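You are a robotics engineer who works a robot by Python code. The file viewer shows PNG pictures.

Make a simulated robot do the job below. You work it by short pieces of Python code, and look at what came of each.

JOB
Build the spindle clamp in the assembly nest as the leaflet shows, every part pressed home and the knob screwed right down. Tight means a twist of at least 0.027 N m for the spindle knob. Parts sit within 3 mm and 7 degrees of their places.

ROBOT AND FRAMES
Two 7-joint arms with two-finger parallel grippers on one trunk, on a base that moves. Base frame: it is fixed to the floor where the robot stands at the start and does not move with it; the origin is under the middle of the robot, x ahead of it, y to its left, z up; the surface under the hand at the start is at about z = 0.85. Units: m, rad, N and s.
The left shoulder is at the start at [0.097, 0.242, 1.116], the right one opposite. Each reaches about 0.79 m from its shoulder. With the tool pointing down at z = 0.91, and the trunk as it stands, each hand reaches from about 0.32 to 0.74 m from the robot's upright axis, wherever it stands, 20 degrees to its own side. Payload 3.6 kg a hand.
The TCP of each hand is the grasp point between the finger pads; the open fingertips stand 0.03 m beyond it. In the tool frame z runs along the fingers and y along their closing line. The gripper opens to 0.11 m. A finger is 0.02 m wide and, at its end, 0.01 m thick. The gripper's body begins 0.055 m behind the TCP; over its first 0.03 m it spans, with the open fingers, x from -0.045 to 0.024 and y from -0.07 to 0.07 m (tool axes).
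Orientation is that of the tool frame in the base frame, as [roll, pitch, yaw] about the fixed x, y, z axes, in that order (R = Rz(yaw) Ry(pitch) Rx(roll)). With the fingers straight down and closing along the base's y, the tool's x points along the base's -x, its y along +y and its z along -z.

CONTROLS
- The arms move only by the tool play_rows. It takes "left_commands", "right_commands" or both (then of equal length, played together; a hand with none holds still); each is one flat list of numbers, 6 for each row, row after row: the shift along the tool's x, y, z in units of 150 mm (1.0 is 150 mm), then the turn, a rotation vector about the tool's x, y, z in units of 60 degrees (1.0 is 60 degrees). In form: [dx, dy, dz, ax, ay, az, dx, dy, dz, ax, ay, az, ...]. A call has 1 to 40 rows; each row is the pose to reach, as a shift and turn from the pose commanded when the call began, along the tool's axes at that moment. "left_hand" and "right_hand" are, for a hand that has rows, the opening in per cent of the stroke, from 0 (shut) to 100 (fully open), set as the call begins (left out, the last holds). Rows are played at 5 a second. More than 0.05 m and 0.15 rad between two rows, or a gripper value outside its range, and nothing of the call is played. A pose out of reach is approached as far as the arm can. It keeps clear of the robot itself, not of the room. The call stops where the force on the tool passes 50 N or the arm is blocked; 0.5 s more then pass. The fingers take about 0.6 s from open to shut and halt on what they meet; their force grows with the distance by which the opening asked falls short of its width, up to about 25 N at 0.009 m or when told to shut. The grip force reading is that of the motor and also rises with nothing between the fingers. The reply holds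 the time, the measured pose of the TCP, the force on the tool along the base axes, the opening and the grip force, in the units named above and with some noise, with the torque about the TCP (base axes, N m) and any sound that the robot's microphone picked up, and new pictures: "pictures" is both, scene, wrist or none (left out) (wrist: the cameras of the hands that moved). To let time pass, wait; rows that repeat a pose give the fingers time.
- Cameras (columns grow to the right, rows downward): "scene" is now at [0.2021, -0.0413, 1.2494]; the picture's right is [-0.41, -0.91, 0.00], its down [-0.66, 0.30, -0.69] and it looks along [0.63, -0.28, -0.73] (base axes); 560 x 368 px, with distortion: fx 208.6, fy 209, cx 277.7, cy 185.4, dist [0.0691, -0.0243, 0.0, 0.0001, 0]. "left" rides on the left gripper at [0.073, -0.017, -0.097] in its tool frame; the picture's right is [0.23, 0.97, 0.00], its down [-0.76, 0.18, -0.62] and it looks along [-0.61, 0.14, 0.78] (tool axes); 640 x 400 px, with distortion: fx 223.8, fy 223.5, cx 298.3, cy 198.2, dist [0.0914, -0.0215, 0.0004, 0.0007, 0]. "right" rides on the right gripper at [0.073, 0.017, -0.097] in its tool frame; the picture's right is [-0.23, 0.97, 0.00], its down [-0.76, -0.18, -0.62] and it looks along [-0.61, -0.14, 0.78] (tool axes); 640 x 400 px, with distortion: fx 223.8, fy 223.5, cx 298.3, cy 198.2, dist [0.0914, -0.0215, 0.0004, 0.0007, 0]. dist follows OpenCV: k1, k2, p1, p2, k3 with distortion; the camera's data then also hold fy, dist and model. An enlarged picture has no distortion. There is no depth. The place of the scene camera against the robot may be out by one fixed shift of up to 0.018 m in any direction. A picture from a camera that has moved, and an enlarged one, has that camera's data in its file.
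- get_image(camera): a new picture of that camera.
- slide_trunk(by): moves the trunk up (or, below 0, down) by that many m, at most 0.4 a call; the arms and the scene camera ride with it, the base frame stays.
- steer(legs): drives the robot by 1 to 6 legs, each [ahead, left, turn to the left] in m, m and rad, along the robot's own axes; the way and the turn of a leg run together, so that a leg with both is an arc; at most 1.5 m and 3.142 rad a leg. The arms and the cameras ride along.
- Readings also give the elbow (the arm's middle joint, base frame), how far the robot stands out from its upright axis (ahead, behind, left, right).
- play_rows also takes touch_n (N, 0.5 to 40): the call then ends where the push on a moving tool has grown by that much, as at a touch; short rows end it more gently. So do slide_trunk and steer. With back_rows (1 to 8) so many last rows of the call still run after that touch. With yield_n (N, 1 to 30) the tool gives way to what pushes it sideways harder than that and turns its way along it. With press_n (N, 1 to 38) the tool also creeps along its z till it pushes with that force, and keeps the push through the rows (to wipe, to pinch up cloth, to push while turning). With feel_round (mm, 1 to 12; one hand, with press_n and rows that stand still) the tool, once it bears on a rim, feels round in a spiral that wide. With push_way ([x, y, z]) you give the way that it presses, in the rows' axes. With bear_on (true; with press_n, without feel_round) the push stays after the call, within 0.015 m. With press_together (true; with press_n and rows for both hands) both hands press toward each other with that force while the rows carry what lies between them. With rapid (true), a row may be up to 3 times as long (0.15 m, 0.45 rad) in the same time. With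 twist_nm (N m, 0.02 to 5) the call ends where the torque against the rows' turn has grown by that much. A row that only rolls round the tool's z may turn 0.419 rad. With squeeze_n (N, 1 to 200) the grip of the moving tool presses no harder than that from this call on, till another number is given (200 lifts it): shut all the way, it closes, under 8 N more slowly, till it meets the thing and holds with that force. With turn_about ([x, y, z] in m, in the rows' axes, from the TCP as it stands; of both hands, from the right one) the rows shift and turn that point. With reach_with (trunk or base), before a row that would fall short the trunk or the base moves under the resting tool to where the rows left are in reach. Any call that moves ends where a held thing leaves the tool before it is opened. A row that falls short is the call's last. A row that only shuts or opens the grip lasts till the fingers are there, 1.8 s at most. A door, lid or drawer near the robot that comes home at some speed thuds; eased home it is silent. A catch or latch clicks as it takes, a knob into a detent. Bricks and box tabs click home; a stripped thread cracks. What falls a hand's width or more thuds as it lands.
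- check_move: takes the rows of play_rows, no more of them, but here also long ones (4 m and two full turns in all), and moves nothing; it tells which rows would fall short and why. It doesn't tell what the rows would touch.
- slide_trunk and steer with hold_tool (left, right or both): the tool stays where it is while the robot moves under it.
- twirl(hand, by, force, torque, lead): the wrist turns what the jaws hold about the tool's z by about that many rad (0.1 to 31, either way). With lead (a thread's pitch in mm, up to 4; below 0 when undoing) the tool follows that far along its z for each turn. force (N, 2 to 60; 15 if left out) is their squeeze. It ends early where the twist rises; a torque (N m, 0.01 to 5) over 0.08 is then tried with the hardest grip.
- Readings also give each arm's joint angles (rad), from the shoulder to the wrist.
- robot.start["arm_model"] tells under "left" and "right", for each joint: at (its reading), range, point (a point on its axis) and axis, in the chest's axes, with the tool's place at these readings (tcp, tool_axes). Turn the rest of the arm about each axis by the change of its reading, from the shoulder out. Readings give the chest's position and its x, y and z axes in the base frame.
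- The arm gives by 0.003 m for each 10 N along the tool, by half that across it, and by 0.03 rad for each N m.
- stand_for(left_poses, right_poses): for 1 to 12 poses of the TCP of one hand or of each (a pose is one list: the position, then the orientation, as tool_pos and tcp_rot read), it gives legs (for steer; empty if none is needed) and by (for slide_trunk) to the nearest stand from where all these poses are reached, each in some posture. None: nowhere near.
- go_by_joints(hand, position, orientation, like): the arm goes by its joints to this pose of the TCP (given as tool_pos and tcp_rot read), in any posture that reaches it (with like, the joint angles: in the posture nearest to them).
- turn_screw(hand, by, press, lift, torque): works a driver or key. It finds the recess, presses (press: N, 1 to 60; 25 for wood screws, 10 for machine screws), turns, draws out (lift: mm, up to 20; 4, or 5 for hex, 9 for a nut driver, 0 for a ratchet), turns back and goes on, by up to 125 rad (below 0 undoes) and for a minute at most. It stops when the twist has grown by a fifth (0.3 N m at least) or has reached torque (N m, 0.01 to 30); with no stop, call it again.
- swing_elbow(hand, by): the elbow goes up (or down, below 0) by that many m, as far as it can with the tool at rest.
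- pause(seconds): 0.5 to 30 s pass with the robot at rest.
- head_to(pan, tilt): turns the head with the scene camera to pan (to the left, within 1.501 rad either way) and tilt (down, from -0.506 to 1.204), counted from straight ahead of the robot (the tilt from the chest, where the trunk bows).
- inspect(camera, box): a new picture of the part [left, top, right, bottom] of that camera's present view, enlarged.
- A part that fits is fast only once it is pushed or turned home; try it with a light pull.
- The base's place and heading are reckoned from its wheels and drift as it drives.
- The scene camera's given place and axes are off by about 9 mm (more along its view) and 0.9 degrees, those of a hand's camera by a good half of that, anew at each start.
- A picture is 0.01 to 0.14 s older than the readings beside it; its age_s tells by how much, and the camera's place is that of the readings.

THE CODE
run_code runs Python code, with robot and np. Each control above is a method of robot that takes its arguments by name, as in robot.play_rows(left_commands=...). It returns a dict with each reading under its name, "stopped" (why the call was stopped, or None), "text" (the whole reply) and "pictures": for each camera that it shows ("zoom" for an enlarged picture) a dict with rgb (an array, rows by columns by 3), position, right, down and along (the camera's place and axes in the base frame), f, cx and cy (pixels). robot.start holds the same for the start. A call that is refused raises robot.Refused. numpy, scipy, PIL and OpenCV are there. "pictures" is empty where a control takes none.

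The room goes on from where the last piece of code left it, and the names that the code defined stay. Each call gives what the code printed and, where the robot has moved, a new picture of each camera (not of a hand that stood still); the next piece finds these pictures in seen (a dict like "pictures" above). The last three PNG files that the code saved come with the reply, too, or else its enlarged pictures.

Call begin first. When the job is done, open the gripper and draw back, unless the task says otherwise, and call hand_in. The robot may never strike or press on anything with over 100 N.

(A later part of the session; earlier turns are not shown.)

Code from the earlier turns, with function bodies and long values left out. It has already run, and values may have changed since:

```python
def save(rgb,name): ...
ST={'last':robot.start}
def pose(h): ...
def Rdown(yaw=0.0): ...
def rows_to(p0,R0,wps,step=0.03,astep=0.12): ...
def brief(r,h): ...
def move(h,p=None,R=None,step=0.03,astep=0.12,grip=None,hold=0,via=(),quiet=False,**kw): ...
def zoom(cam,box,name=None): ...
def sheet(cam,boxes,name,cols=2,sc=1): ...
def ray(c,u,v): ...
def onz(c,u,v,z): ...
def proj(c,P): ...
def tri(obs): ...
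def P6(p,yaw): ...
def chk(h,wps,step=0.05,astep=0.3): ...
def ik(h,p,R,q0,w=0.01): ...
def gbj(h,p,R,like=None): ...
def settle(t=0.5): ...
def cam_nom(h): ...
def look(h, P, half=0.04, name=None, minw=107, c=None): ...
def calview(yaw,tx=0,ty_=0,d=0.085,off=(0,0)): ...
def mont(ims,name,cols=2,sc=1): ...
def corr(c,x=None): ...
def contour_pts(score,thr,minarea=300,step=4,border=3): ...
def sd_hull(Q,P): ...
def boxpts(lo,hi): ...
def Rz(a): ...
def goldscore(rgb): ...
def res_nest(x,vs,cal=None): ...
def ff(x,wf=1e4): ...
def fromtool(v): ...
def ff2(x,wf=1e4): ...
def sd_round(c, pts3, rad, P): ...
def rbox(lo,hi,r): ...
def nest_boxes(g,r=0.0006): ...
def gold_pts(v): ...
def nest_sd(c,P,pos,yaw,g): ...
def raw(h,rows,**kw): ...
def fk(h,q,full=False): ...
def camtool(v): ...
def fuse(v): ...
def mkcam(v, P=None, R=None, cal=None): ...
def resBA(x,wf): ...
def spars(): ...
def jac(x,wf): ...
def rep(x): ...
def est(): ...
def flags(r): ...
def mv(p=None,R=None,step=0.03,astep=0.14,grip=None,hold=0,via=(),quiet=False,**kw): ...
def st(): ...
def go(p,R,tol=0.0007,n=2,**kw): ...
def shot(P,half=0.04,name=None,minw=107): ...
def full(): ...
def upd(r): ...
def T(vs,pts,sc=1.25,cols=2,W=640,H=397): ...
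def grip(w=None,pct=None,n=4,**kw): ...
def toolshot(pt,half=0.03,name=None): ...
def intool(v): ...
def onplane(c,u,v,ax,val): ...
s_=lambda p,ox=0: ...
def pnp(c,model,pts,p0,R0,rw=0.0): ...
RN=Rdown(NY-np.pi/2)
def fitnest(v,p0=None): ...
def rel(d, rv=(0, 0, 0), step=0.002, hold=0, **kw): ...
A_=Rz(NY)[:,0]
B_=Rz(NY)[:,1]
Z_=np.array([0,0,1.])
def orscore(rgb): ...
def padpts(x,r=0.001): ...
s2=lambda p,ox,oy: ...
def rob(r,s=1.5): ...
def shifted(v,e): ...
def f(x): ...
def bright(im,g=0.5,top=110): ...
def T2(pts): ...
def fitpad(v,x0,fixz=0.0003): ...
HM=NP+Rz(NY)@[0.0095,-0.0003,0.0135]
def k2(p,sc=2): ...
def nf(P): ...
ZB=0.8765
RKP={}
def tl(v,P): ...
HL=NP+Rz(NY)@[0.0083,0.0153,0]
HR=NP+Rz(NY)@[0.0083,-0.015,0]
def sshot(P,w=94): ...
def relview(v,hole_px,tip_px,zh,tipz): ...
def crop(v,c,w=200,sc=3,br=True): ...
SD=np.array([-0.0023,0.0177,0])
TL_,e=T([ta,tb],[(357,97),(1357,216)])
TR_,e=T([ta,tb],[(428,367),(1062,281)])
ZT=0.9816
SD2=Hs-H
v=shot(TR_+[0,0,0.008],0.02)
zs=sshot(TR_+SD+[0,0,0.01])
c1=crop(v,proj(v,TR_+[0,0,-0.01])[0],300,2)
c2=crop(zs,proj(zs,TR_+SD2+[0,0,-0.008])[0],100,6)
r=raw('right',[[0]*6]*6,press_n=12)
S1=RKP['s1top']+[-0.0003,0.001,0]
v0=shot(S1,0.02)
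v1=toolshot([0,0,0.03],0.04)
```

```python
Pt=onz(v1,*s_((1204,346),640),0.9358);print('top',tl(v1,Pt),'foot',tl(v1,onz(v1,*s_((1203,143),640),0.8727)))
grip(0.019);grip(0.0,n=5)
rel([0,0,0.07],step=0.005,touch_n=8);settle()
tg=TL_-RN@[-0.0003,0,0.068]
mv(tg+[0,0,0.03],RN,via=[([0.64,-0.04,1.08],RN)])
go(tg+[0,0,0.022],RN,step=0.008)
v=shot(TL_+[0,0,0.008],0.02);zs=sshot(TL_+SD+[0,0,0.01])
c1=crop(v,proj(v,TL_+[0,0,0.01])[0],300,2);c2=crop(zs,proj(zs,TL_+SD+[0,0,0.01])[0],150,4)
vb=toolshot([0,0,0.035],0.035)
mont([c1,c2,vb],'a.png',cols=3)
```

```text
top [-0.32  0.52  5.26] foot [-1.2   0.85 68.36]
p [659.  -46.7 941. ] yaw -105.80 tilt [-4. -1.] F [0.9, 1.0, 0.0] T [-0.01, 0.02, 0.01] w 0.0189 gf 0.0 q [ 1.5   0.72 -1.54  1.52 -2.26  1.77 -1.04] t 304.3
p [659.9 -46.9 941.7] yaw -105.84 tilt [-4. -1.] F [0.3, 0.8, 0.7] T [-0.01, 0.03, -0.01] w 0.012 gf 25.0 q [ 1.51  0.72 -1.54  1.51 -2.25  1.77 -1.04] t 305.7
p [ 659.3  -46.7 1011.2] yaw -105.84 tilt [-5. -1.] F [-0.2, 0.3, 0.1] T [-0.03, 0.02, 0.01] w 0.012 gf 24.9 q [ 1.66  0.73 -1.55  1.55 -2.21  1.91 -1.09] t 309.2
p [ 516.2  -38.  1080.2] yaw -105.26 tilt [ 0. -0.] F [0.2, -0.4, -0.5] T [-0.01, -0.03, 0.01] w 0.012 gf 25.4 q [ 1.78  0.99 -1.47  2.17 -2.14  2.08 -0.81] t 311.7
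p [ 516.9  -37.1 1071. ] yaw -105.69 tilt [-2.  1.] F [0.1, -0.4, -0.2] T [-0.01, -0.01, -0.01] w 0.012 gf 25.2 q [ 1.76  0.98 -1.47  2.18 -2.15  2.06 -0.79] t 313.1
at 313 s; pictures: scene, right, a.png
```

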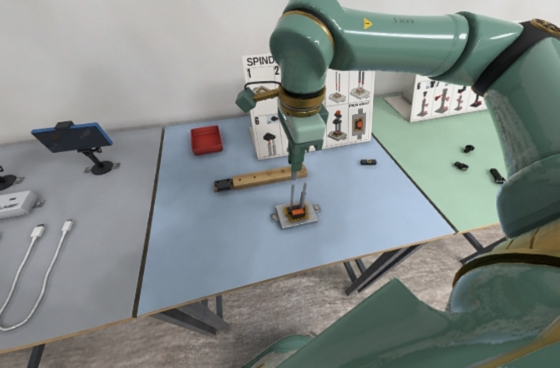

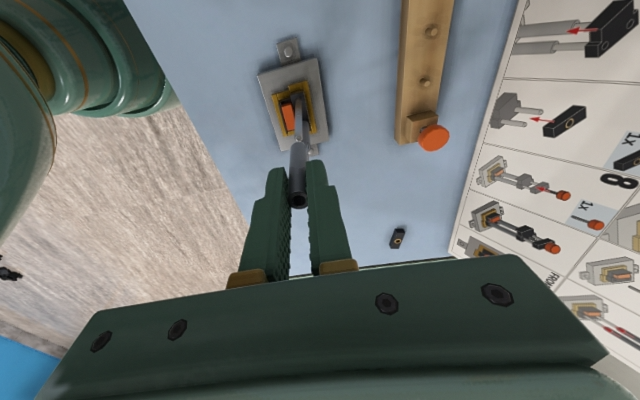

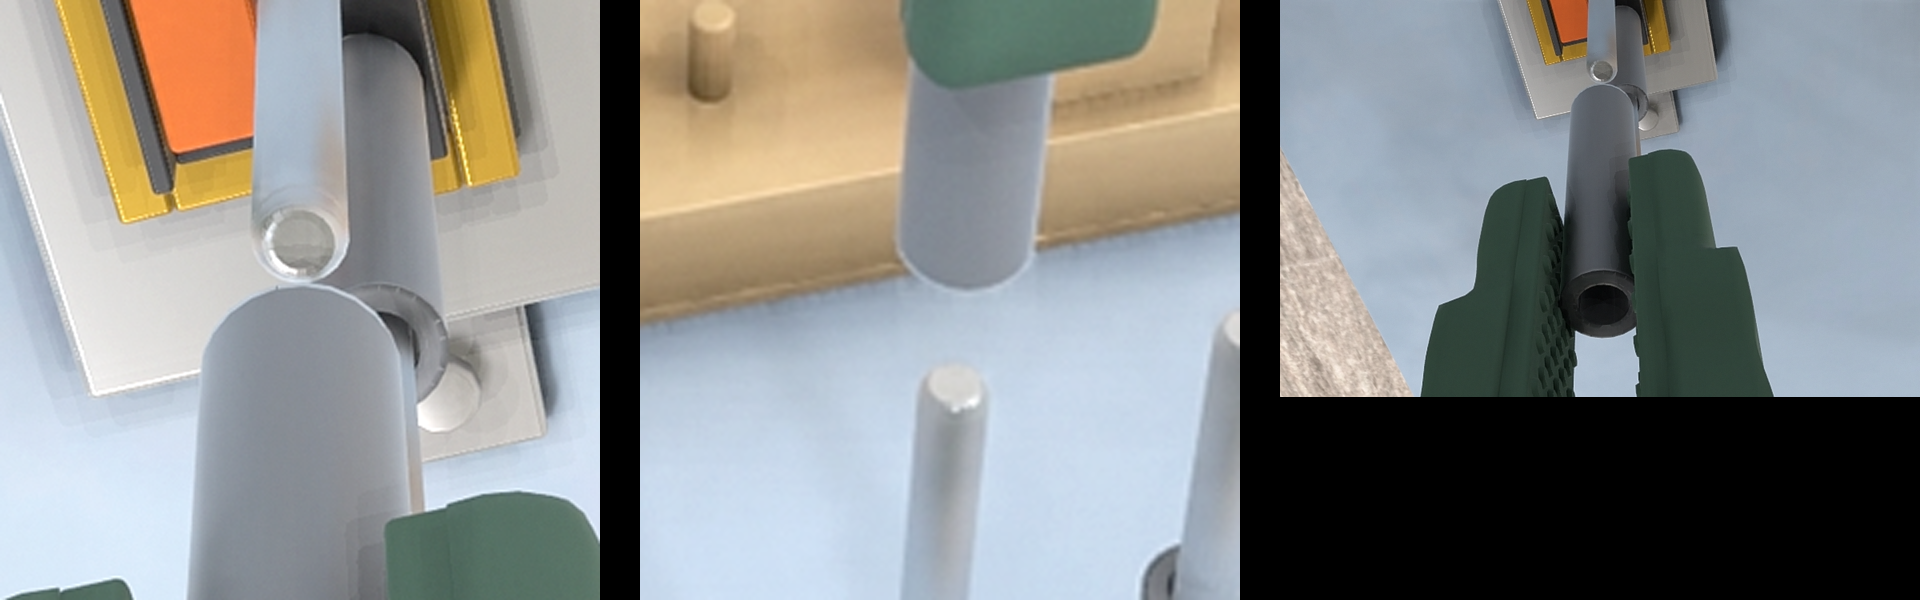

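```python
d=relview(c1,(299.5,244),(302,378),ZT,0.0683)
H=onz(c1,299.5,244,ZT);Hs=onz(c2,953-640,387,ZT);print(Hs-H);SD2=Hs-H
P,e=tri([(c1,302,378),(shifted(c2,H-Hs),967-640,240)]);print(nf(P),e,tl(v,P))
print(onplane(intool(vb),1603-1280,303,2,0.0052)*1e3)
d=(d+H-P)/2
rel([d[0],d[1],d[2]+0.004],step=0.003,touch_n=3);settle()
v=shot(TL_+[0,0,0.008],0.02);zs=sshot(TL_+SD+[0,0,0.01])
c1=crop(v,proj(v,TL_+[0,0,0.0])[0],300,2);c2=crop(zs,proj(zs,TL_+SD2+[0,0,0.003])[0],100,6)
mont([c1,c2],'a.png')
```

```text
hole [  8.29  16.01 118.54] tip [  8.34  16.   139.44] tip in tool [-0.54  0.21 68.3 ] diff [ -0.05   0.01 -20.9 ]
[-0.0044  0.0175  0.    ]
[  8.33  15.95 139.31] [0.0, 0.0] [-0.6   0.2  68.43]
[0.2987 0.0342 5.2   ]
p [ 517.8  -37.3 1054.5] yaw -105.72 tilt [-2.  0.] F [-0.3, -0.5, 0.1] T [-0.03, 0.01, 0.0] w 0.012 gf 24.9 q [ 1.72  0.99 -1.48  2.18 -2.17  2.03 -0.77] t 314.7
at 315 s; pictures: scene, right, a.png
```

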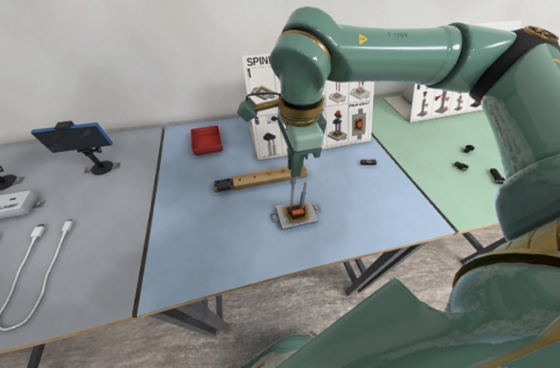

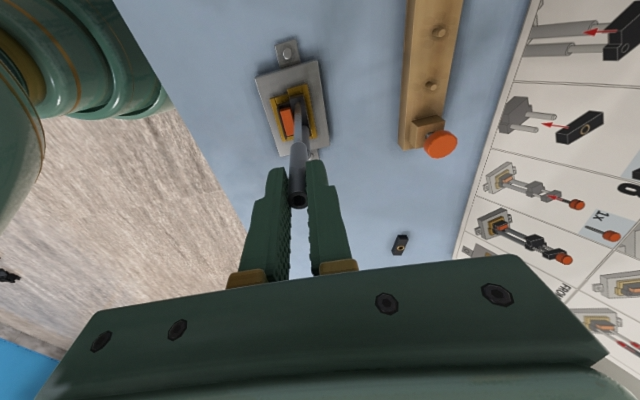

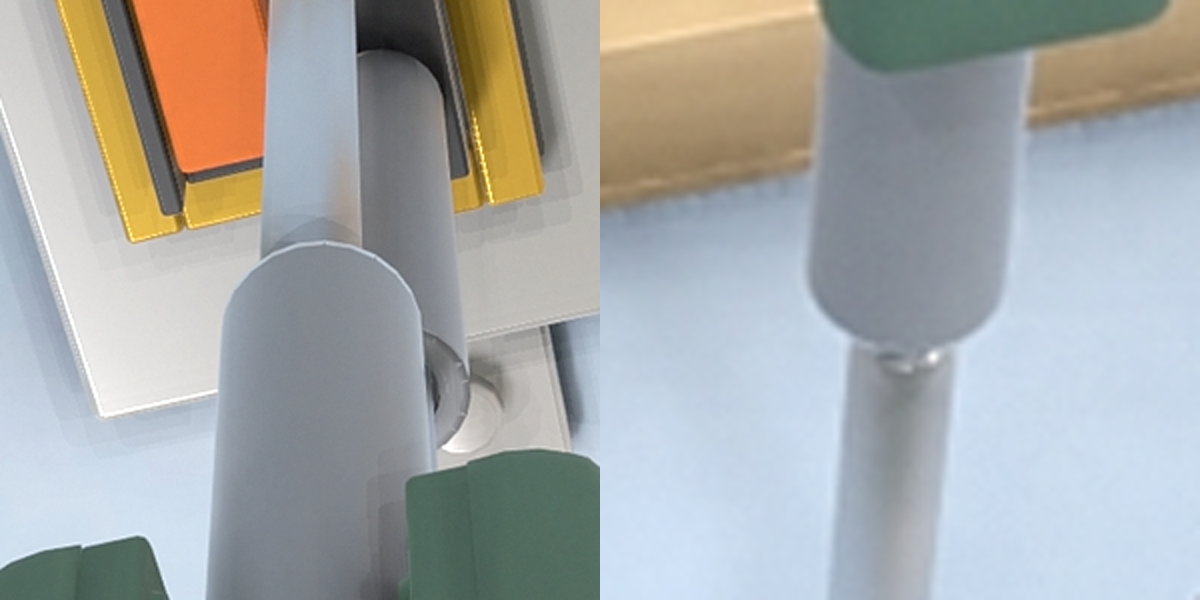

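```python
rel(-0.0007*A_+0.0002*B_-0.002*Z_,step=0.002)
r=rel(-0.013*Z_,step=0.001,touch_n=2.5);settle();st()
v=shot(TL_+[0,0,0.008],0.02);zs=sshot(TL_+SD+[0,0,0.01])
c1=crop(v,proj(v,TL_+[0,0,-0.01])[0],300,2);c2=crop(zs,proj(zs,TL_+SD2+[0,0,-0.008])[0],100,6)
mont([c1,c2],'a.png',sc=0.7)
```

```text
p [ 517.3  -37.5 1052.8] yaw -105.65 tilt [-2. -0.] F [0.2, 0.4, -0.4] T [0.01, -0.03, 0.01] w 0.012 gf 25.1 q [ 1.71  0.99 -1.49  2.18 -2.18  2.02 -0.77] t 315.8
p [ 517.3  -36.9 1039.3] yaw -105.66 tilt [-2.  0.] F [1.0, -0.2, 0.2] T [0.01, 0.01, -0.02] w 0.012 gf 25.4 q [ 1.68  0.99 -1.5   2.19 -2.2   1.99 -0.75] t 318.8
p [ 517.3  -36.9 1039.3] yaw -105.66 tilt [-1.  1.] F [0.4, 0.3, 0.5] T [-0.01, -0.01, 0.03] w 0.012 gf 24.8 q [ 1.68  0.99 -1.5   2.19 -2.2   1.99 -0.75] t 319.3
at 319 s; pictures: scene, right, a.png
```

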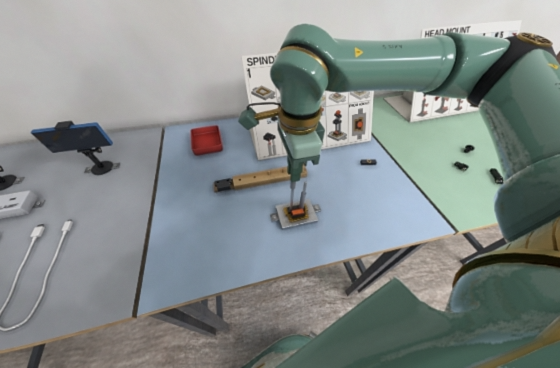

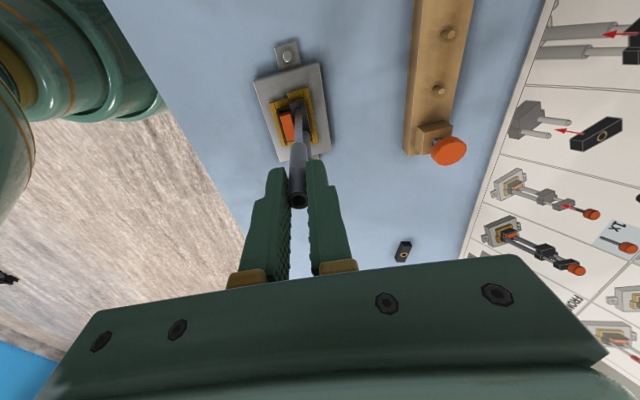

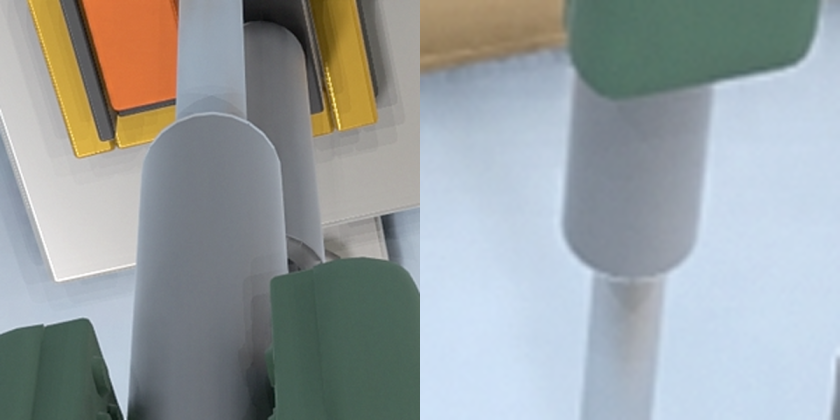

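```python
rel(-0.0005*B_-0.003*Z_,rv=0.008*A_,step=0.002)
r=rel(-0.08*Z_,step=0.003,touch_n=4)
if not r['stopped']:
    r=rel(-0.016*Z_,step=0.001,touch_n=4)
    if abs(est()[0][2]-0.9448)<0.0025:
        r=raw('right',[[0]*6]*8,press_n=14);flags(r);st()
```

```text
p [ 517.6  -37.6 1036. ] yaw -105.75 tilt [2. 6.] F [-1.3, -0.3, 0.9] T [-0.02, 0.02, 0.0] w 0.012 gf 25.2 q [ 1.67  1.   -1.5   2.19 -2.2   1.98 -0.75] t 320.0
p [517.8 -38.  956.1] yaw -105.75 tilt [2. 6.] F [-0.1, -0.1, 0.1] T [-0.02, 0.05, 0.01] w 0.012 gf 24.9 q [ 1.49  0.99 -1.56  2.16 -2.32  1.8  -0.67] t 325.8
  !! stopped in row 13 (right hand): the force on the tool changed by as much as was asked; the commanded pose now lies on the row's line, as far along as the tool got ["stopped in row 13 (right hand): the force on the tool changed by as much as was asked; the commanded pose now lies on the row's line, as far along as the tool got"]
p [518.  -37.8 944.9] yaw -105.74 tilt [2. 6.] F [-0.5, 0.1, 2.0] T [-0.06, 0.04, 0.02] w 0.012 gf 24.9 q [ 1.46  0.98 -1.57  2.15 -2.34  1.78 -0.66] t 328.9
p [518.4 -37.8 944.7] yaw -105.81 tilt [3. 3.] F [-1.1, -1.8, 13.9] T [-0.18, 0.13, 0.02] w 0.012 gf 25.3 q [ 1.46  0.98 -1.57  2.15 -2.34  1.78 -0.66] t 330.6
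at 331 s; pictures: scene, right
```

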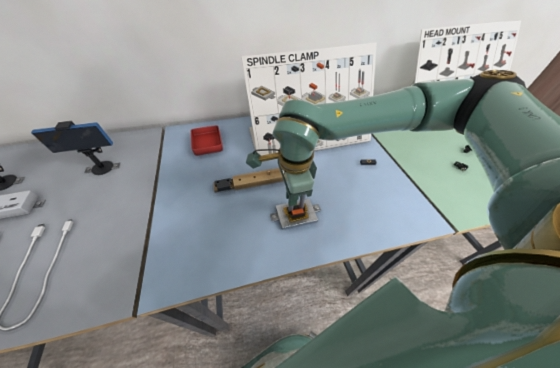

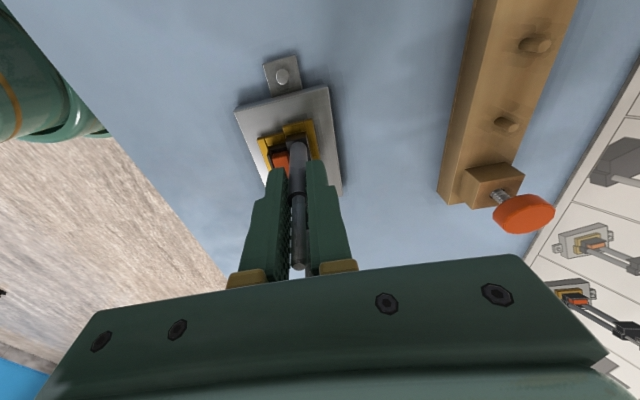

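```python
v=shot(HL,0.02);zs=sshot(HL+SD+[0,0,0.01])
r=raw('right',[[0]*6]*10,press_n=22);flags(r);st()
v2=shot(HL,0.02);zs2=sshot(HL+SD+[0,0,0.01])
mont([crop(v,proj(v,HL)[0],300,2),crop(zs,proj(zs,HL+SD)[0],150,4),crop(v2,proj(v2,HL)[0],300,2),crop(zs2,proj(zs2,HL+SD)[0],150,4)],'a.png',sc=0.8)
```

```text
p [518.2 -37.8 942.4] yaw -105.84 tilt [5. 8.] F [-1.6, -0.7, 21.6] T [-0.05, 0.12, 0.0] w 0.012 gf 24.7 q [ 1.45  0.98 -1.57  2.15 -2.34  1.76 -0.66] t 332.9
at 333 s; pictures: scene, a.png
```

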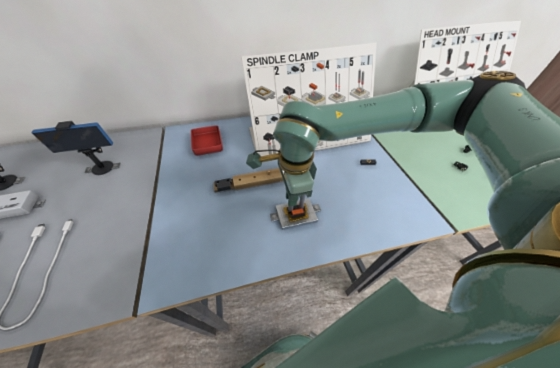

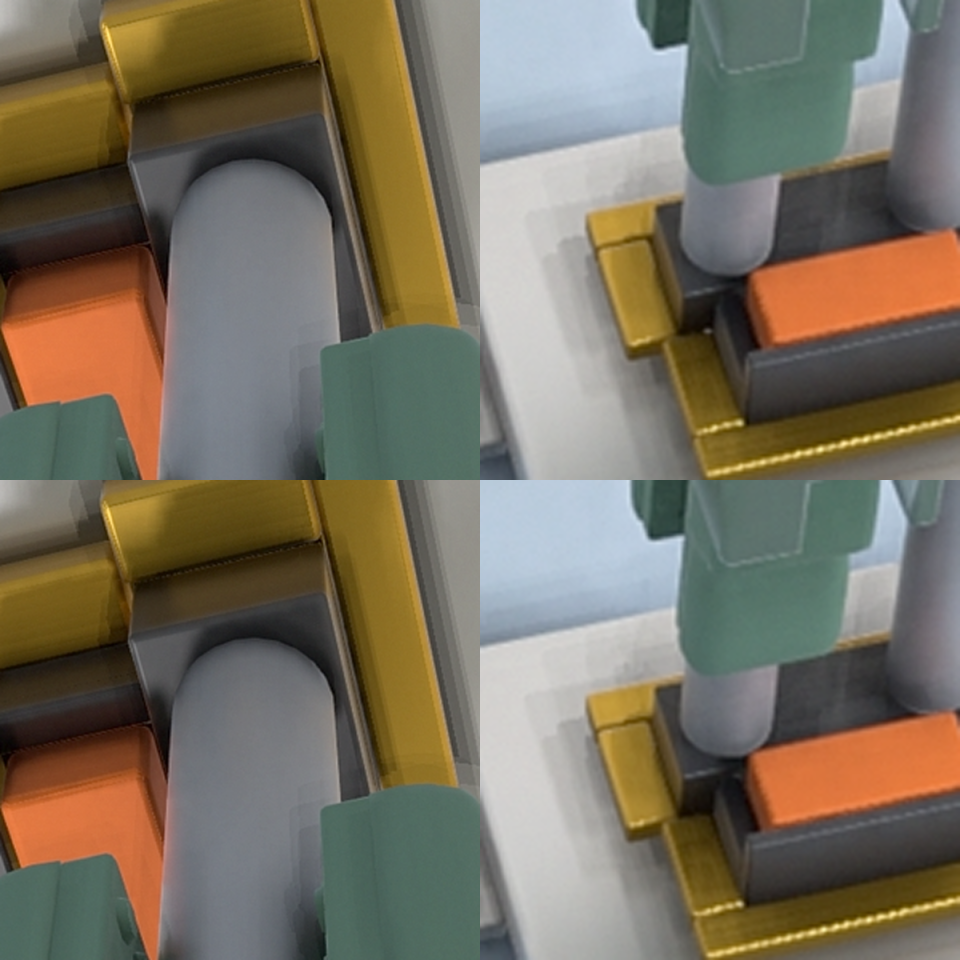

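```python
z0=est()[0][2]
for i in range(8):
    rel([0,0,0.0015],step=0.0015,hold=2,touch_n=None) if False else rel([0,0,0.0015],step=0.0015,hold=2)
    if est()[0][2]>z0+0.002 or ST['last']['right_wrist_force'][2]<-4:break
settle();st()
v3=shot(HL,0.02);zs3=sshot(HL+SD+[0,0,0.01])
mont([crop(v2,proj(v2,HL)[0],300,2),crop(zs2,proj(zs2,HL+SD)[0],150,4),crop(v3,proj(v3,HL)[0],300,2),crop(zs3,proj(zs3,HL+SD)[0],150,4)],'a.png',sc=0.8)
```

```text
p [517.8 -37.6 942.4] yaw -105.80 tilt [5. 8.] F [-1.7, -0.7, 19.8] T [0.01, 0.08, 0.01] w 0.012 gf 24.6 q [ 1.45  0.98 -1.57  2.15 -2.34  1.77 -0.66] t 333.5
p [517.9 -37.8 942.4] yaw -105.81 tilt [5. 9.] F [-0.8, 1.4, 15.3] T [0.05, 0.11, 0.0] w 0.012 gf 25.1 q [ 1.45  0.98 -1.57  2.15 -2.34  1.76 -0.66] t 334.4
p [517.9 -37.8 942.4] yaw -105.81 tilt [4. 9.] F [-1.5, 1.3, 12.1] T [0.04, 0.03, 0.01] w 0.012 gf 25.7 q [ 1.45  0.98 -1.57  2.15 -2.34  1.76 -0.66] t 335.1
p [517.8 -37.5 942.9] yaw -105.76 tilt [5. 9.] F [-0.5, 0.9, 7.4] T [0.07, 0.04, 0.0] w 0.012 gf 24.8 q [ 1.46  0.98 -1.57  2.15 -2.34  1.76 -0.66] t 335.8
p [517.5 -38.  943. ] yaw -105.82 tilt [7. 8.] F [1.0, -0.2, 2.6] T [0.05, -0.04, 0.03] w 0.012 gf 25.0 q [ 1.46  0.99 -1.57  2.16 -2.34  1.77 -0.66] t 336.5
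p [517.3 -38.  942.9] yaw -105.85 tilt [4. 6.] F [0.2, -1.6, 3.5] T [-0.09, -0.04, 0.0] w 0.012 gf 24.8 q [ 1.46  0.98 -1.57  2.15 -2.34  1.77 -0.66] t 338.0
p [517.5 -37.5 943.6] yaw -105.86 tilt [2. 7.] F [0.5, 0.1, -0.4] T [-0.01, 0.02, -0.03] w 0.012 gf 24.7 q [ 1.46  0.98 -1.57  2.15 -2.34  1.77 -0.66] t 338.9
p [517.6 -37.5 944.2] yaw -105.84 tilt [3. 7.] F [0.3, -0.7, -1.0] T [0.0, 0.01, -0.04] w 0.012 gf 24.5 q [ 1.46  0.98 -1.57  2.15 -2.34  1.77 -0.66] t 339.8
p [517.6 -37.5 944.2] yaw -105.84 tilt [3. 7.] F [0.1, 0.7, -0.2] T [-0.04, 0.0, 0.01] w 0.012 gf 24.8 q [ 1.46  0.98 -1.57  2.15 -2.34  1.77 -0.66] t 340.3
at 340 s; pictures: scene, a.png
```

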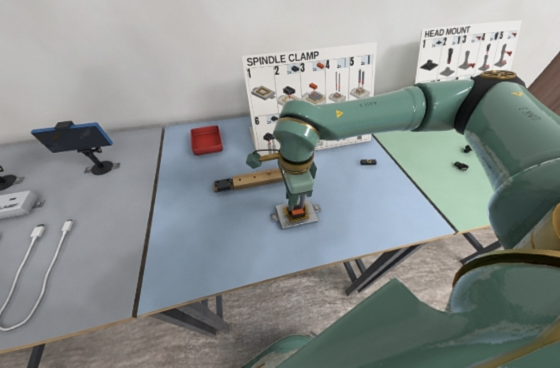

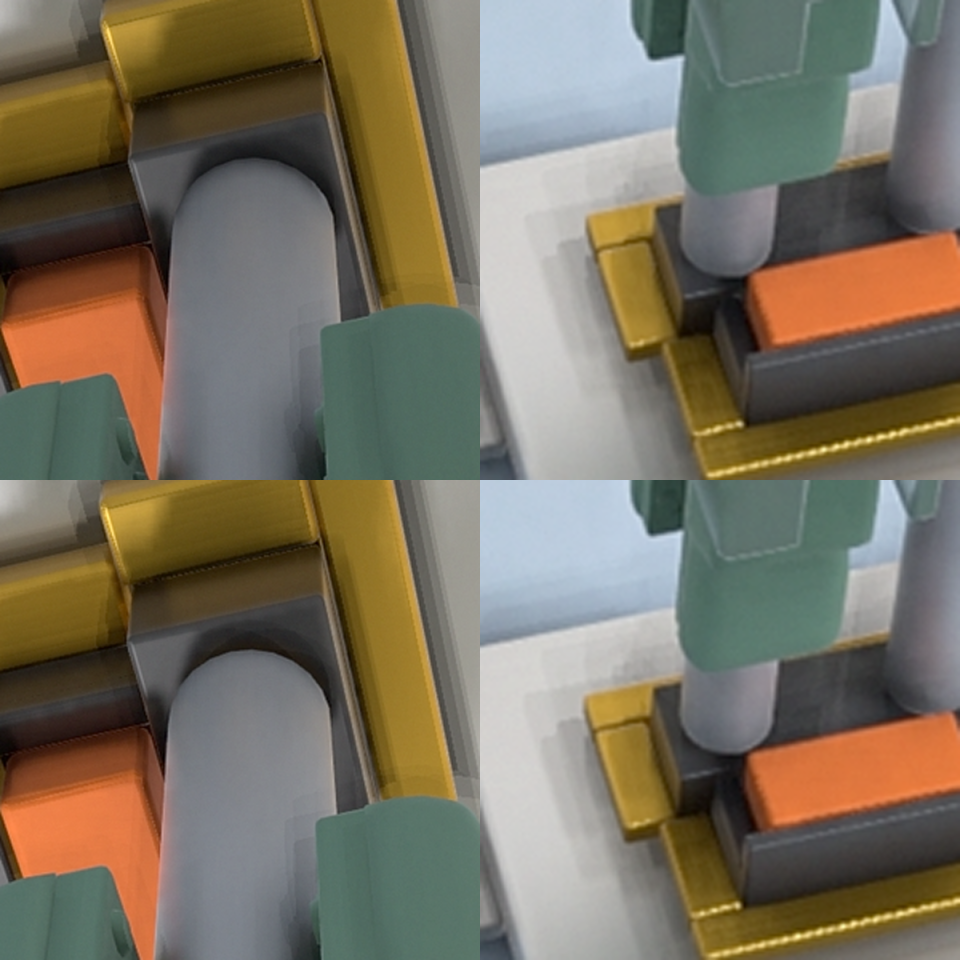

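```python
c3=crop(v3,proj(v3,HL)[0],300,2);c2_=crop(v2,proj(v2,HL)[0],300,2)
for c,oy,fl_,bl_,sc_,zz in[(c2_,0,(131,158),(329,114),(254,234),ZB),(c3,480,(131,640),(327,596),(250,726),ZB+0.0013)]:
    g=lambda p:(p[0]/0.8,(p[1]-oy)/0.8)
    a,b,s=onz(c,*g(fl_),ZB),onz(c,*g(bl_),ZB),onz(c,*g(sc_),zz);print(nf(a),nf(b),nf(s),'off',nf(s)-(nf(a)+nf(b))/2)
vt_=toolshot([0,0,0.0],0.012)
zs=sshot(HL+SD+[0,0,0.05])
mont([bright(vt_['rgb'],0.7,140),zs],'a.png',sc=1.25)
```

```text
[ 1.53 24.39 13.44] [17.47 24.23 13.44] [ 9.41 15.71 13.44] off [-0.09 -8.6   0.  ]
[ 1.51 24.22 13.44] [17.43 24.1  13.44] [ 9.08 15.32 14.74] off [-0.39 -8.84  1.3 ]
at 340 s; pictures: a.png
```

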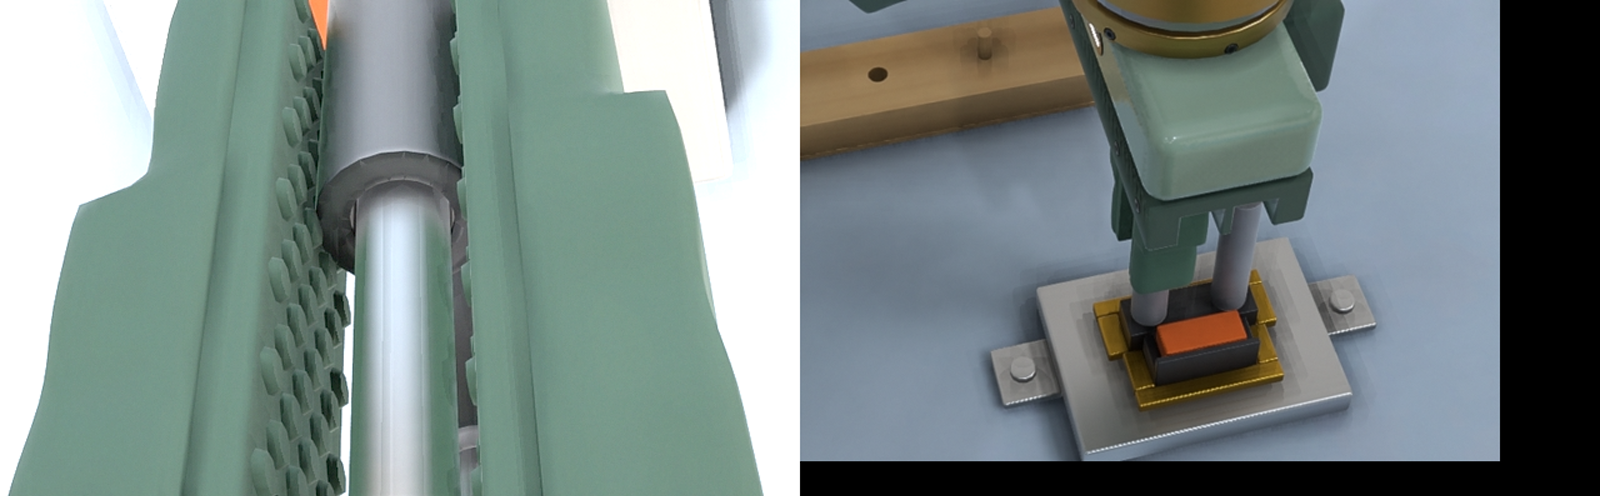

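```python
rel(0.004*Z_,step=0.002)
r=rel(-0.009*Z_+0.0002*A_,rv=-0.004*A_+0.002*B_,step=0.001,touch_n=4)
r=raw('right',[[0]*6]*10,press_n=12);flags(r);st()
r=settle(1.0);flags(r);st()
```

```text
p [517.5 -37.3 948.4] yaw -105.72 tilt [5. 8.] F [-0.3, 0.1, -0.3] T [-0.01, 0.01, 0.0] w 0.012 gf 24.9 q [ 1.47  0.98 -1.57  2.16 -2.33  1.78 -0.66] t 340.9
  !! stopped in row 9 (right hand): the force on the tool changed by as much as was asked; the commanded pose now lies on the row's line, as far along as the tool got ["stopped in row 9 (right hand): the force on the tool changed by as much as was asked; the commanded pose now lies on the row's line, as far along as the tool got"]
p [517.8 -38.1 942.8] yaw -105.82 tilt [3. 7.] F [0.1, -1.2, 1.3] T [0.02, 0.03, 0.0] w 0.012 gf 25.2 q [ 1.46  0.98 -1.57  2.15 -2.34  1.77 -0.66] t 343.3
p [518.  -37.9 942.8] yaw -105.79 tilt [6. 4.] F [-0.9, -3.1, 11.7] T [-0.1, 0.01, 0.05] w 0.012 gf 24.9 q [ 1.46  0.98 -1.57  2.15 -2.35  1.77 -0.66] t 345.6
p [518.2 -37.9 942.7] yaw -105.81 tilt [7. 4.] F [-0.4, -2.0, 11.2] T [-0.08, 0.02, 0.0] w 0.012 gf 24.5 q [ 1.46  0.98 -1.57  2.15 -2.35  1.77 -0.66] t 346.6
at 347 s; pictures: scene
```

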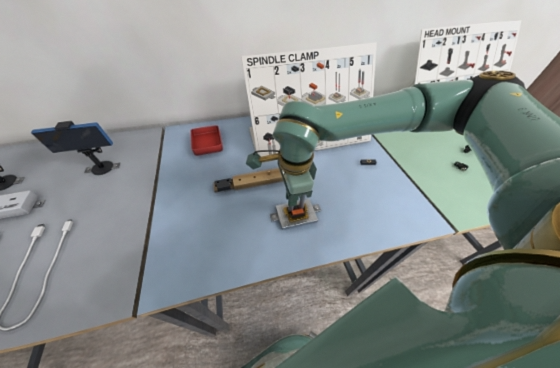

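```python
rel([0,0,0.003],step=0.002)
grip(0.026)
p,R=est()
mv([HR[0]+0.0007,HR[1]+0.0006,0.946],RN,step=0.005,touch_n=3);r=settle();flags(r);st()
va=toolshot([0,0,0.03],0.04);mont([va],'a.png',sc=1.25)
```

```text
p [518.  -38.  942.7] yaw -105.77 tilt [5. 9.] F [-0.7, 0.9, 5.0] T [0.05, 0.01, -0.05] w 0.012 gf 25.0 q [ 1.46  0.98 -1.57  2.15 -2.34  1.77 -0.66] t 347.0
p [518.4 -37.5 942.3] yaw -105.77 tilt [3. 8.] F [-0.4, -0.4, 0.0] T [-0.03, 0.0, 0.01] w 0.0259 gf 0.1 q [ 1.46  0.98 -1.57  2.15 -2.34  1.77 -0.66] t 348.6
p [508.3 -68.2 945.1] yaw -105.78 tilt [-1.  2.] F [0.2, -0.1, -0.3] T [0.02, 0.02, -0.01] w 0.0259 gf 0.0 q [ 1.46  1.09 -1.58  2.19 -2.33  1.76 -0.72] t 350.4
p [508.4 -68.3 945.2] yaw -105.84 tilt [-1.  0.] F [0.5, 0.0, 0.3] T [-0.02, -0.01, -0.02] w 0.0259 gf 0.1 q [ 1.46  1.09 -1.58  2.19 -2.33  1.76 -0.72] t 350.9
at 351 s; pictures: scene, right, a.png
```

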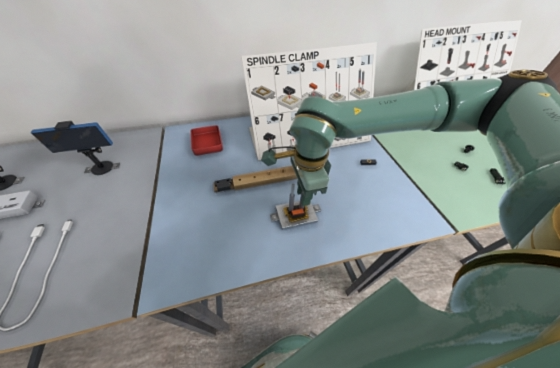

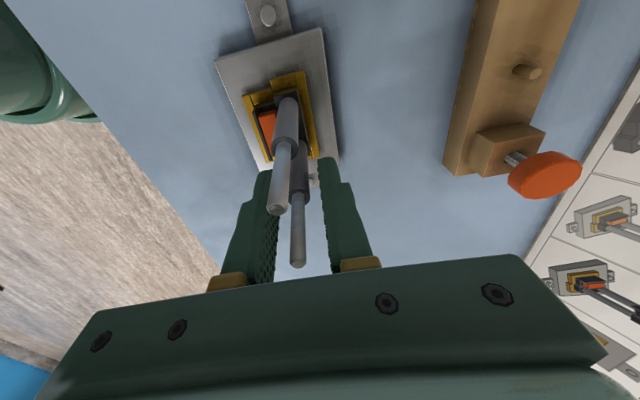

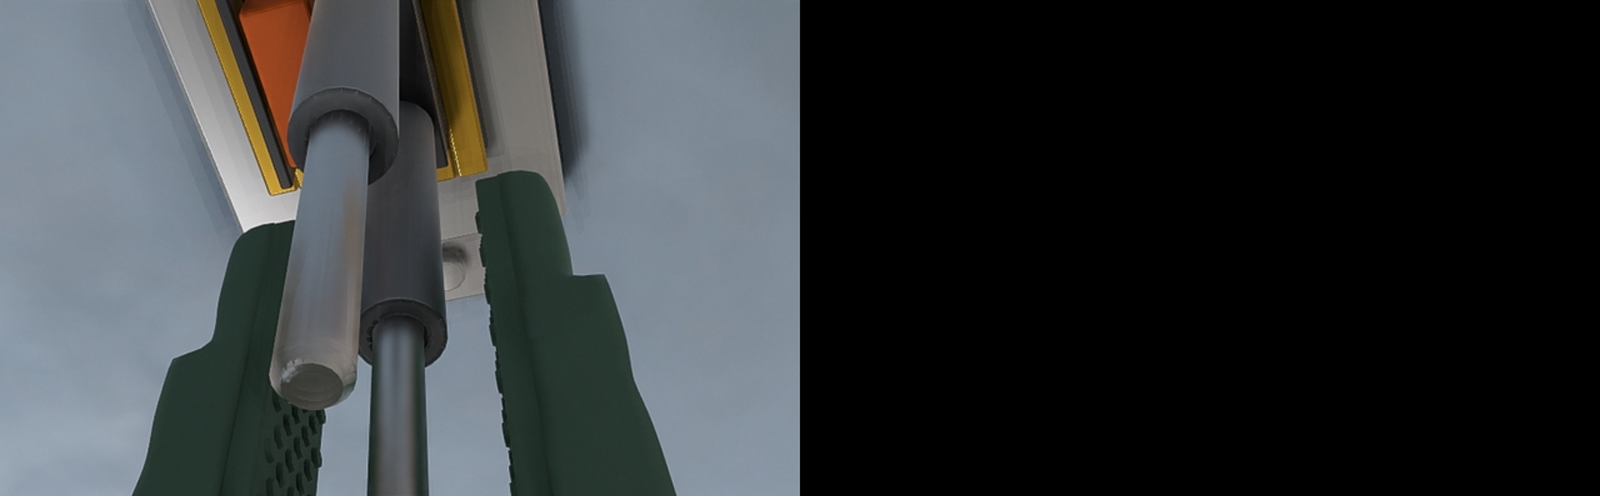

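```python
print(tl(va,onz(va,*s_((402,333)),0.9395)))
rel(0.0004*A_+0.0012*B_,hold=1)
grip(0.018);grip(0.0,n=6,squeeze_n=8)
za=sshot(HR+SD+[0,0,0.01]);wa=shot(HM,0.02)
rel(0.003*Z_,step=0.001,touch_n=3);settle();st()
zb=sshot(HR+SD+[0,0,0.01]);wb=shot(HM,0.02)
mont([crop(za,proj(za,HM+SD)[0],150,4),crop(zb,proj(zb,HM+SD)[0],150,4),crop(wa,proj(wa,HM)[0],300,2),crop(wb,proj(wb,HM)[0],300,2)],'a.png',sc=0.9)
```

```text
[2.06 0.55 5.86]
p [508.6 -66.7 944.5] yaw -105.78 tilt [-2.  0.] F [0.4, -0.3, -0.5] T [0.0, 0.0, -0.02] w 0.0259 gf 0.0 q [ 1.46  1.08 -1.58  2.19 -2.33  1.76 -0.72] t 351.4
p [509.7 -67.  945.5] yaw -105.21 tilt [-1.  0.] F [0.1, -0.7, -0.7] T [0.02, -0.02, -0.01] w 0.0176 gf 0.0 q [ 1.46  1.08 -1.58  2.18 -2.33  1.76 -0.73] t 352.6
p [509.6 -66.8 945.3] yaw -105.27 tilt [-4.  0.] F [0.1, 0.3, -0.6] T [-0.02, 0.0, -0.01] w 0.0123 gf 7.6 q [ 1.46  1.08 -1.58  2.18 -2.33  1.76 -0.73] t 354.4
p [509.1 -66.2 948.2] yaw -105.23 tilt [-3.  1.] F [-0.3, 0.2, 0.0] T [-0.01, 0.02, 0.0] w 0.0123 gf 7.6 q [ 1.47  1.08 -1.57  2.19 -2.32  1.77 -0.73] t 355.3
p [508.8 -66.3 947.9] yaw -105.16 tilt [-4.  1.] F [-0.2, -0.1, -0.7] T [0.05, 0.02, 0.02] w 0.0123 gf 7.5 q [ 1.47  1.08 -1.58  2.19 -2.32  1.77 -0.74] t 355.8
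at 356 s; pictures: scene, right, a.png
```

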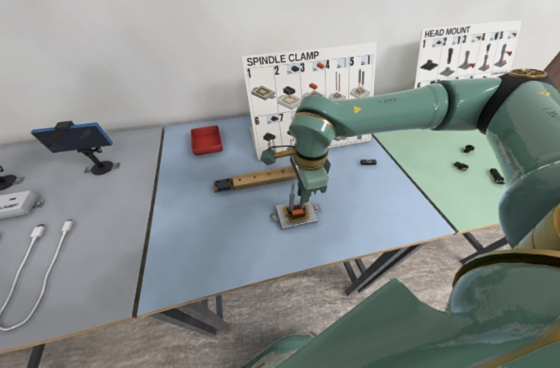

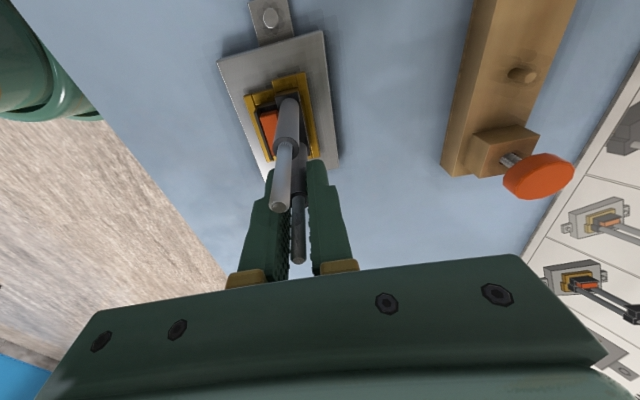

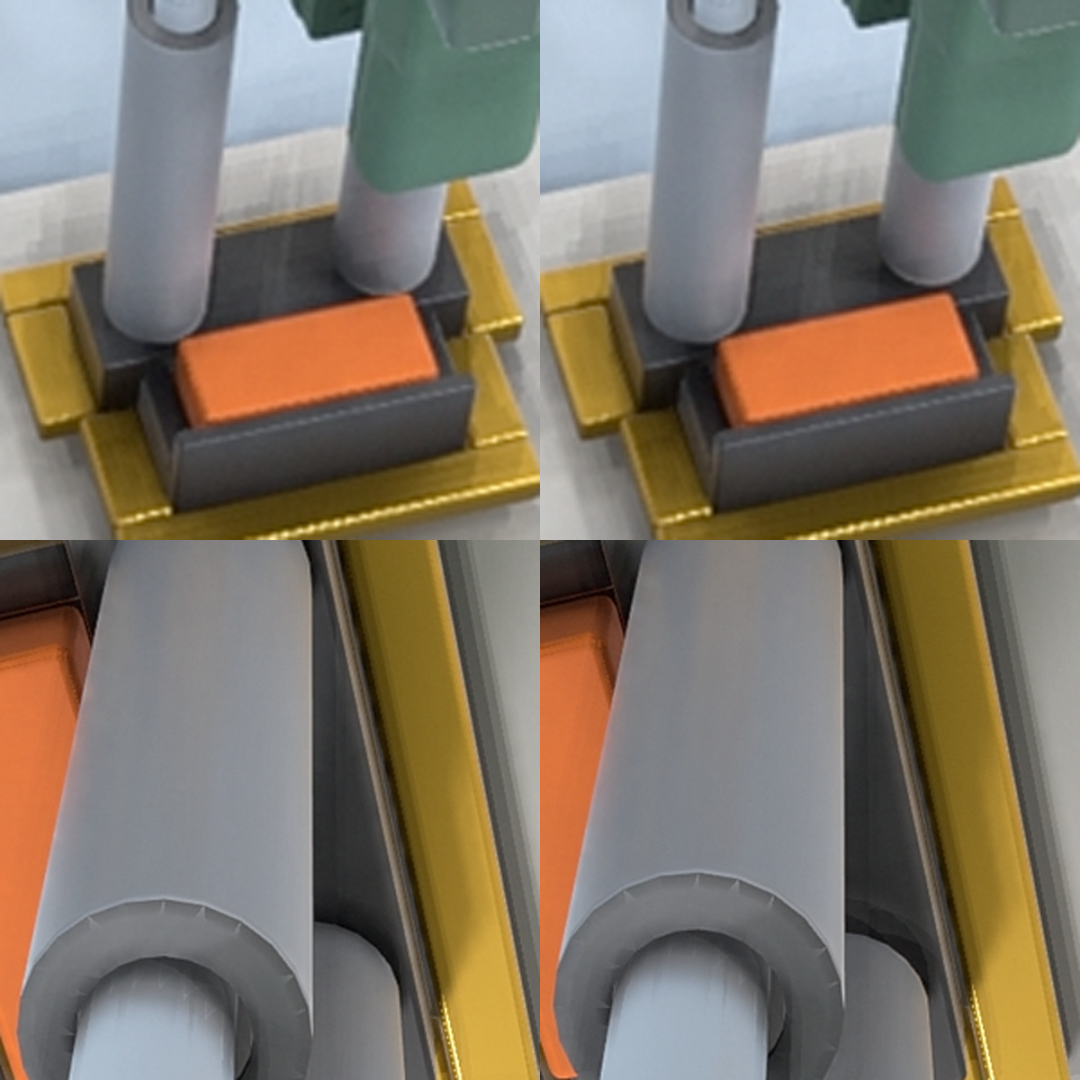

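```python
grip(0.0,n=4,squeeze_n=200)
r=rel(-0.006*Z_,step=0.001,touch_n=4)
r=raw('right',[[0]*6]*10,press_n=13);flags(r);st()
r=settle(1.0);flags(r);st()
```

```text
p [508.7 -66.2 948. ] yaw -105.32 tilt [ 1. -2.] F [0.0, 0.4, 0.2] T [0.0, -0.01, -0.03] w 0.0121 gf 23.4 q [ 1.47  1.08 -1.58  2.19 -2.33  1.77 -0.73] t 356.7
  !! stopped in row 6 (right hand): the force on the tool changed by as much as was asked; the commanded pose now lies on the row's line, as far along as the tool got ["stopped in row 6 (right hand): the force on the tool changed by as much as was asked; the commanded pose now lies on the row's line, as far along as the tool got"]
p [509.1 -66.  944.9] yaw -105.29 tilt [ 1. -1.] F [-0.6, -0.6, 1.8] T [0.01, 0.04, -0.02] w 0.0121 gf 22.8 q [ 1.46  1.08 -1.58  2.18 -2.33  1.76 -0.73] t 358.5
p [509.  -66.  944.5] yaw -105.38 tilt [ 3. -6.] F [0.4, -1.8, 11.0] T [-0.1, 0.03, 0.01] w 0.0121 gf 23.1 q [ 1.46  1.08 -1.58  2.19 -2.34  1.76 -0.72] t 360.6
p [509.  -66.  944.5] yaw -105.38 tilt [ 3. -6.] F [0.8, -2.3, 10.7] T [-0.16, -0.01, 0.03] w 0.0121 gf 22.4 q [ 1.46  1.08 -1.58  2.19 -2.34  1.76 -0.72] t 361.6
at 362 s; pictures: scene, right
```

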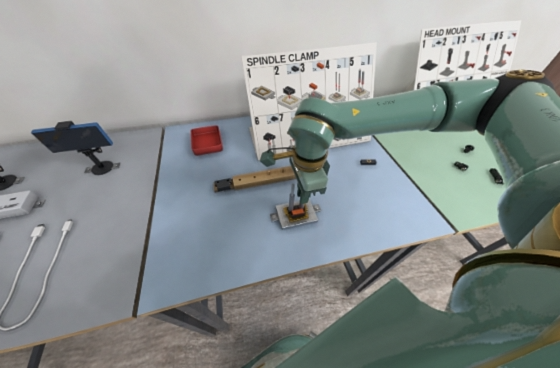

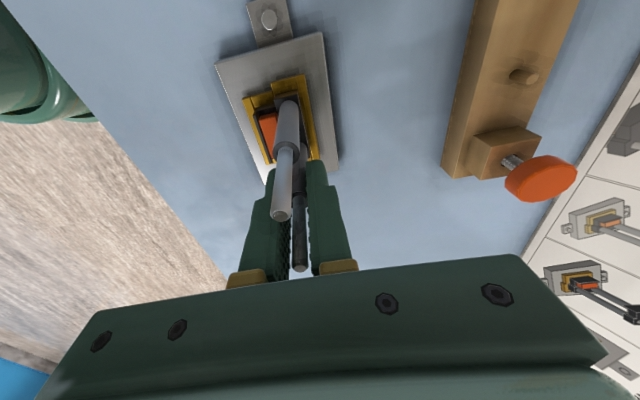

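```python
rel([0,0,0.003],step=0.002)
grip(0.026)
p,R=est();go([p[0],p[1],0.990],RN,step=0.01)
def pulltest(tag):
    grip(0.013);grip(0.0,n=6,squeeze_n=12)
    za=sshot(HM+SD+[0,0,0.03])
    r=rel(0.0025*Z_,step=0.0008,touch_n=3,hold=2);settle();st()
    zb=sshot(HM+SD+[0,0,0.03])
    mont([crop(za,proj(za,HM+SD+[0,0,0.02])[0],240,3),crop(zb,proj(zb,HM+SD+[0,0,0.02])[0],240,3)],tag)
pulltest('a.png')
```

```text
p [508.8 -65.7 944.5] yaw -105.32 tilt [ 3. -5.] F [1.3, -2.8, 6.0] T [-0.08, 0.01, 0.01] w 0.0121 gf 22.9 q [ 1.46  1.08 -1.58  2.19 -2.34  1.76 -0.72] t 362.1
p [509.5 -66.2 944.3] yaw -105.44 tilt [ 0. -5.] F [-0.7, 0.9, -0.6] T [-0.04, 0.0, 0.01] w 0.0259 gf 0.0 q [ 1.46  1.08 -1.58  2.18 -2.34  1.76 -0.72] t 363.7
p [510.1 -66.2 990. ] yaw -105.42 tilt [ 1. -4.] F [0.4, -0.3, -0.2] T [0.01, -0.03, 0.01] w 0.0259 gf 0.1 q [ 1.56  1.09 -1.54  2.22 -2.27  1.87 -0.77] t 368.0
p [509.2 -66.6 989.9] yaw -105.37 tilt [-1. -4.] F [-0.3, -0.5, -0.5] T [0.01, 0.05, -0.03] w 0.013 gf 0.1 q [ 1.56  1.09 -1.54  2.22 -2.27  1.87 -0.77] t 369.1
p [508.8 -66.7 990. ] yaw -105.36 tilt [-2. -0.] F [-1.3, -1.2, 0.6] T [-0.05, 0.1, 0.01] w 0.0058 gf 12.9 q [ 1.56  1.09 -1.53  2.22 -2.26  1.87 -0.78] t 370.9
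  !! stopped in row 4 (right hand): the force on the tool changed by as much as was asked; the commanded pose now lies on the row's line, as far along as the tool got ["stopped in row 4 (right hand): the force on the tool changed by as much as was asked; the commanded pose now lies on the row's line, as far along as the tool got"]
p [508.5 -65.9 990.5] yaw -105.33 tilt [2. 0.] F [0.6, -0.5, -0.1] T [-0.11, -0.02, -0.01] w 0.0058 gf 12.4 q [ 1.56  1.09 -1.53  2.22 -2.27  1.87 -0.77] t 372.3
p [509.1 -66.3 990.4] yaw -105.39 tilt [-0.  2.] F [-0.2, 0.0, 0.8] T [-0.05, 0.07, -0.01] w 0.0058 gf 12.9 q [ 1.56  1.09 -1.53  2.22 -2.26  1.87 -0.77] t 372.8
at 373 s; pictures: scene, right, a.png
```

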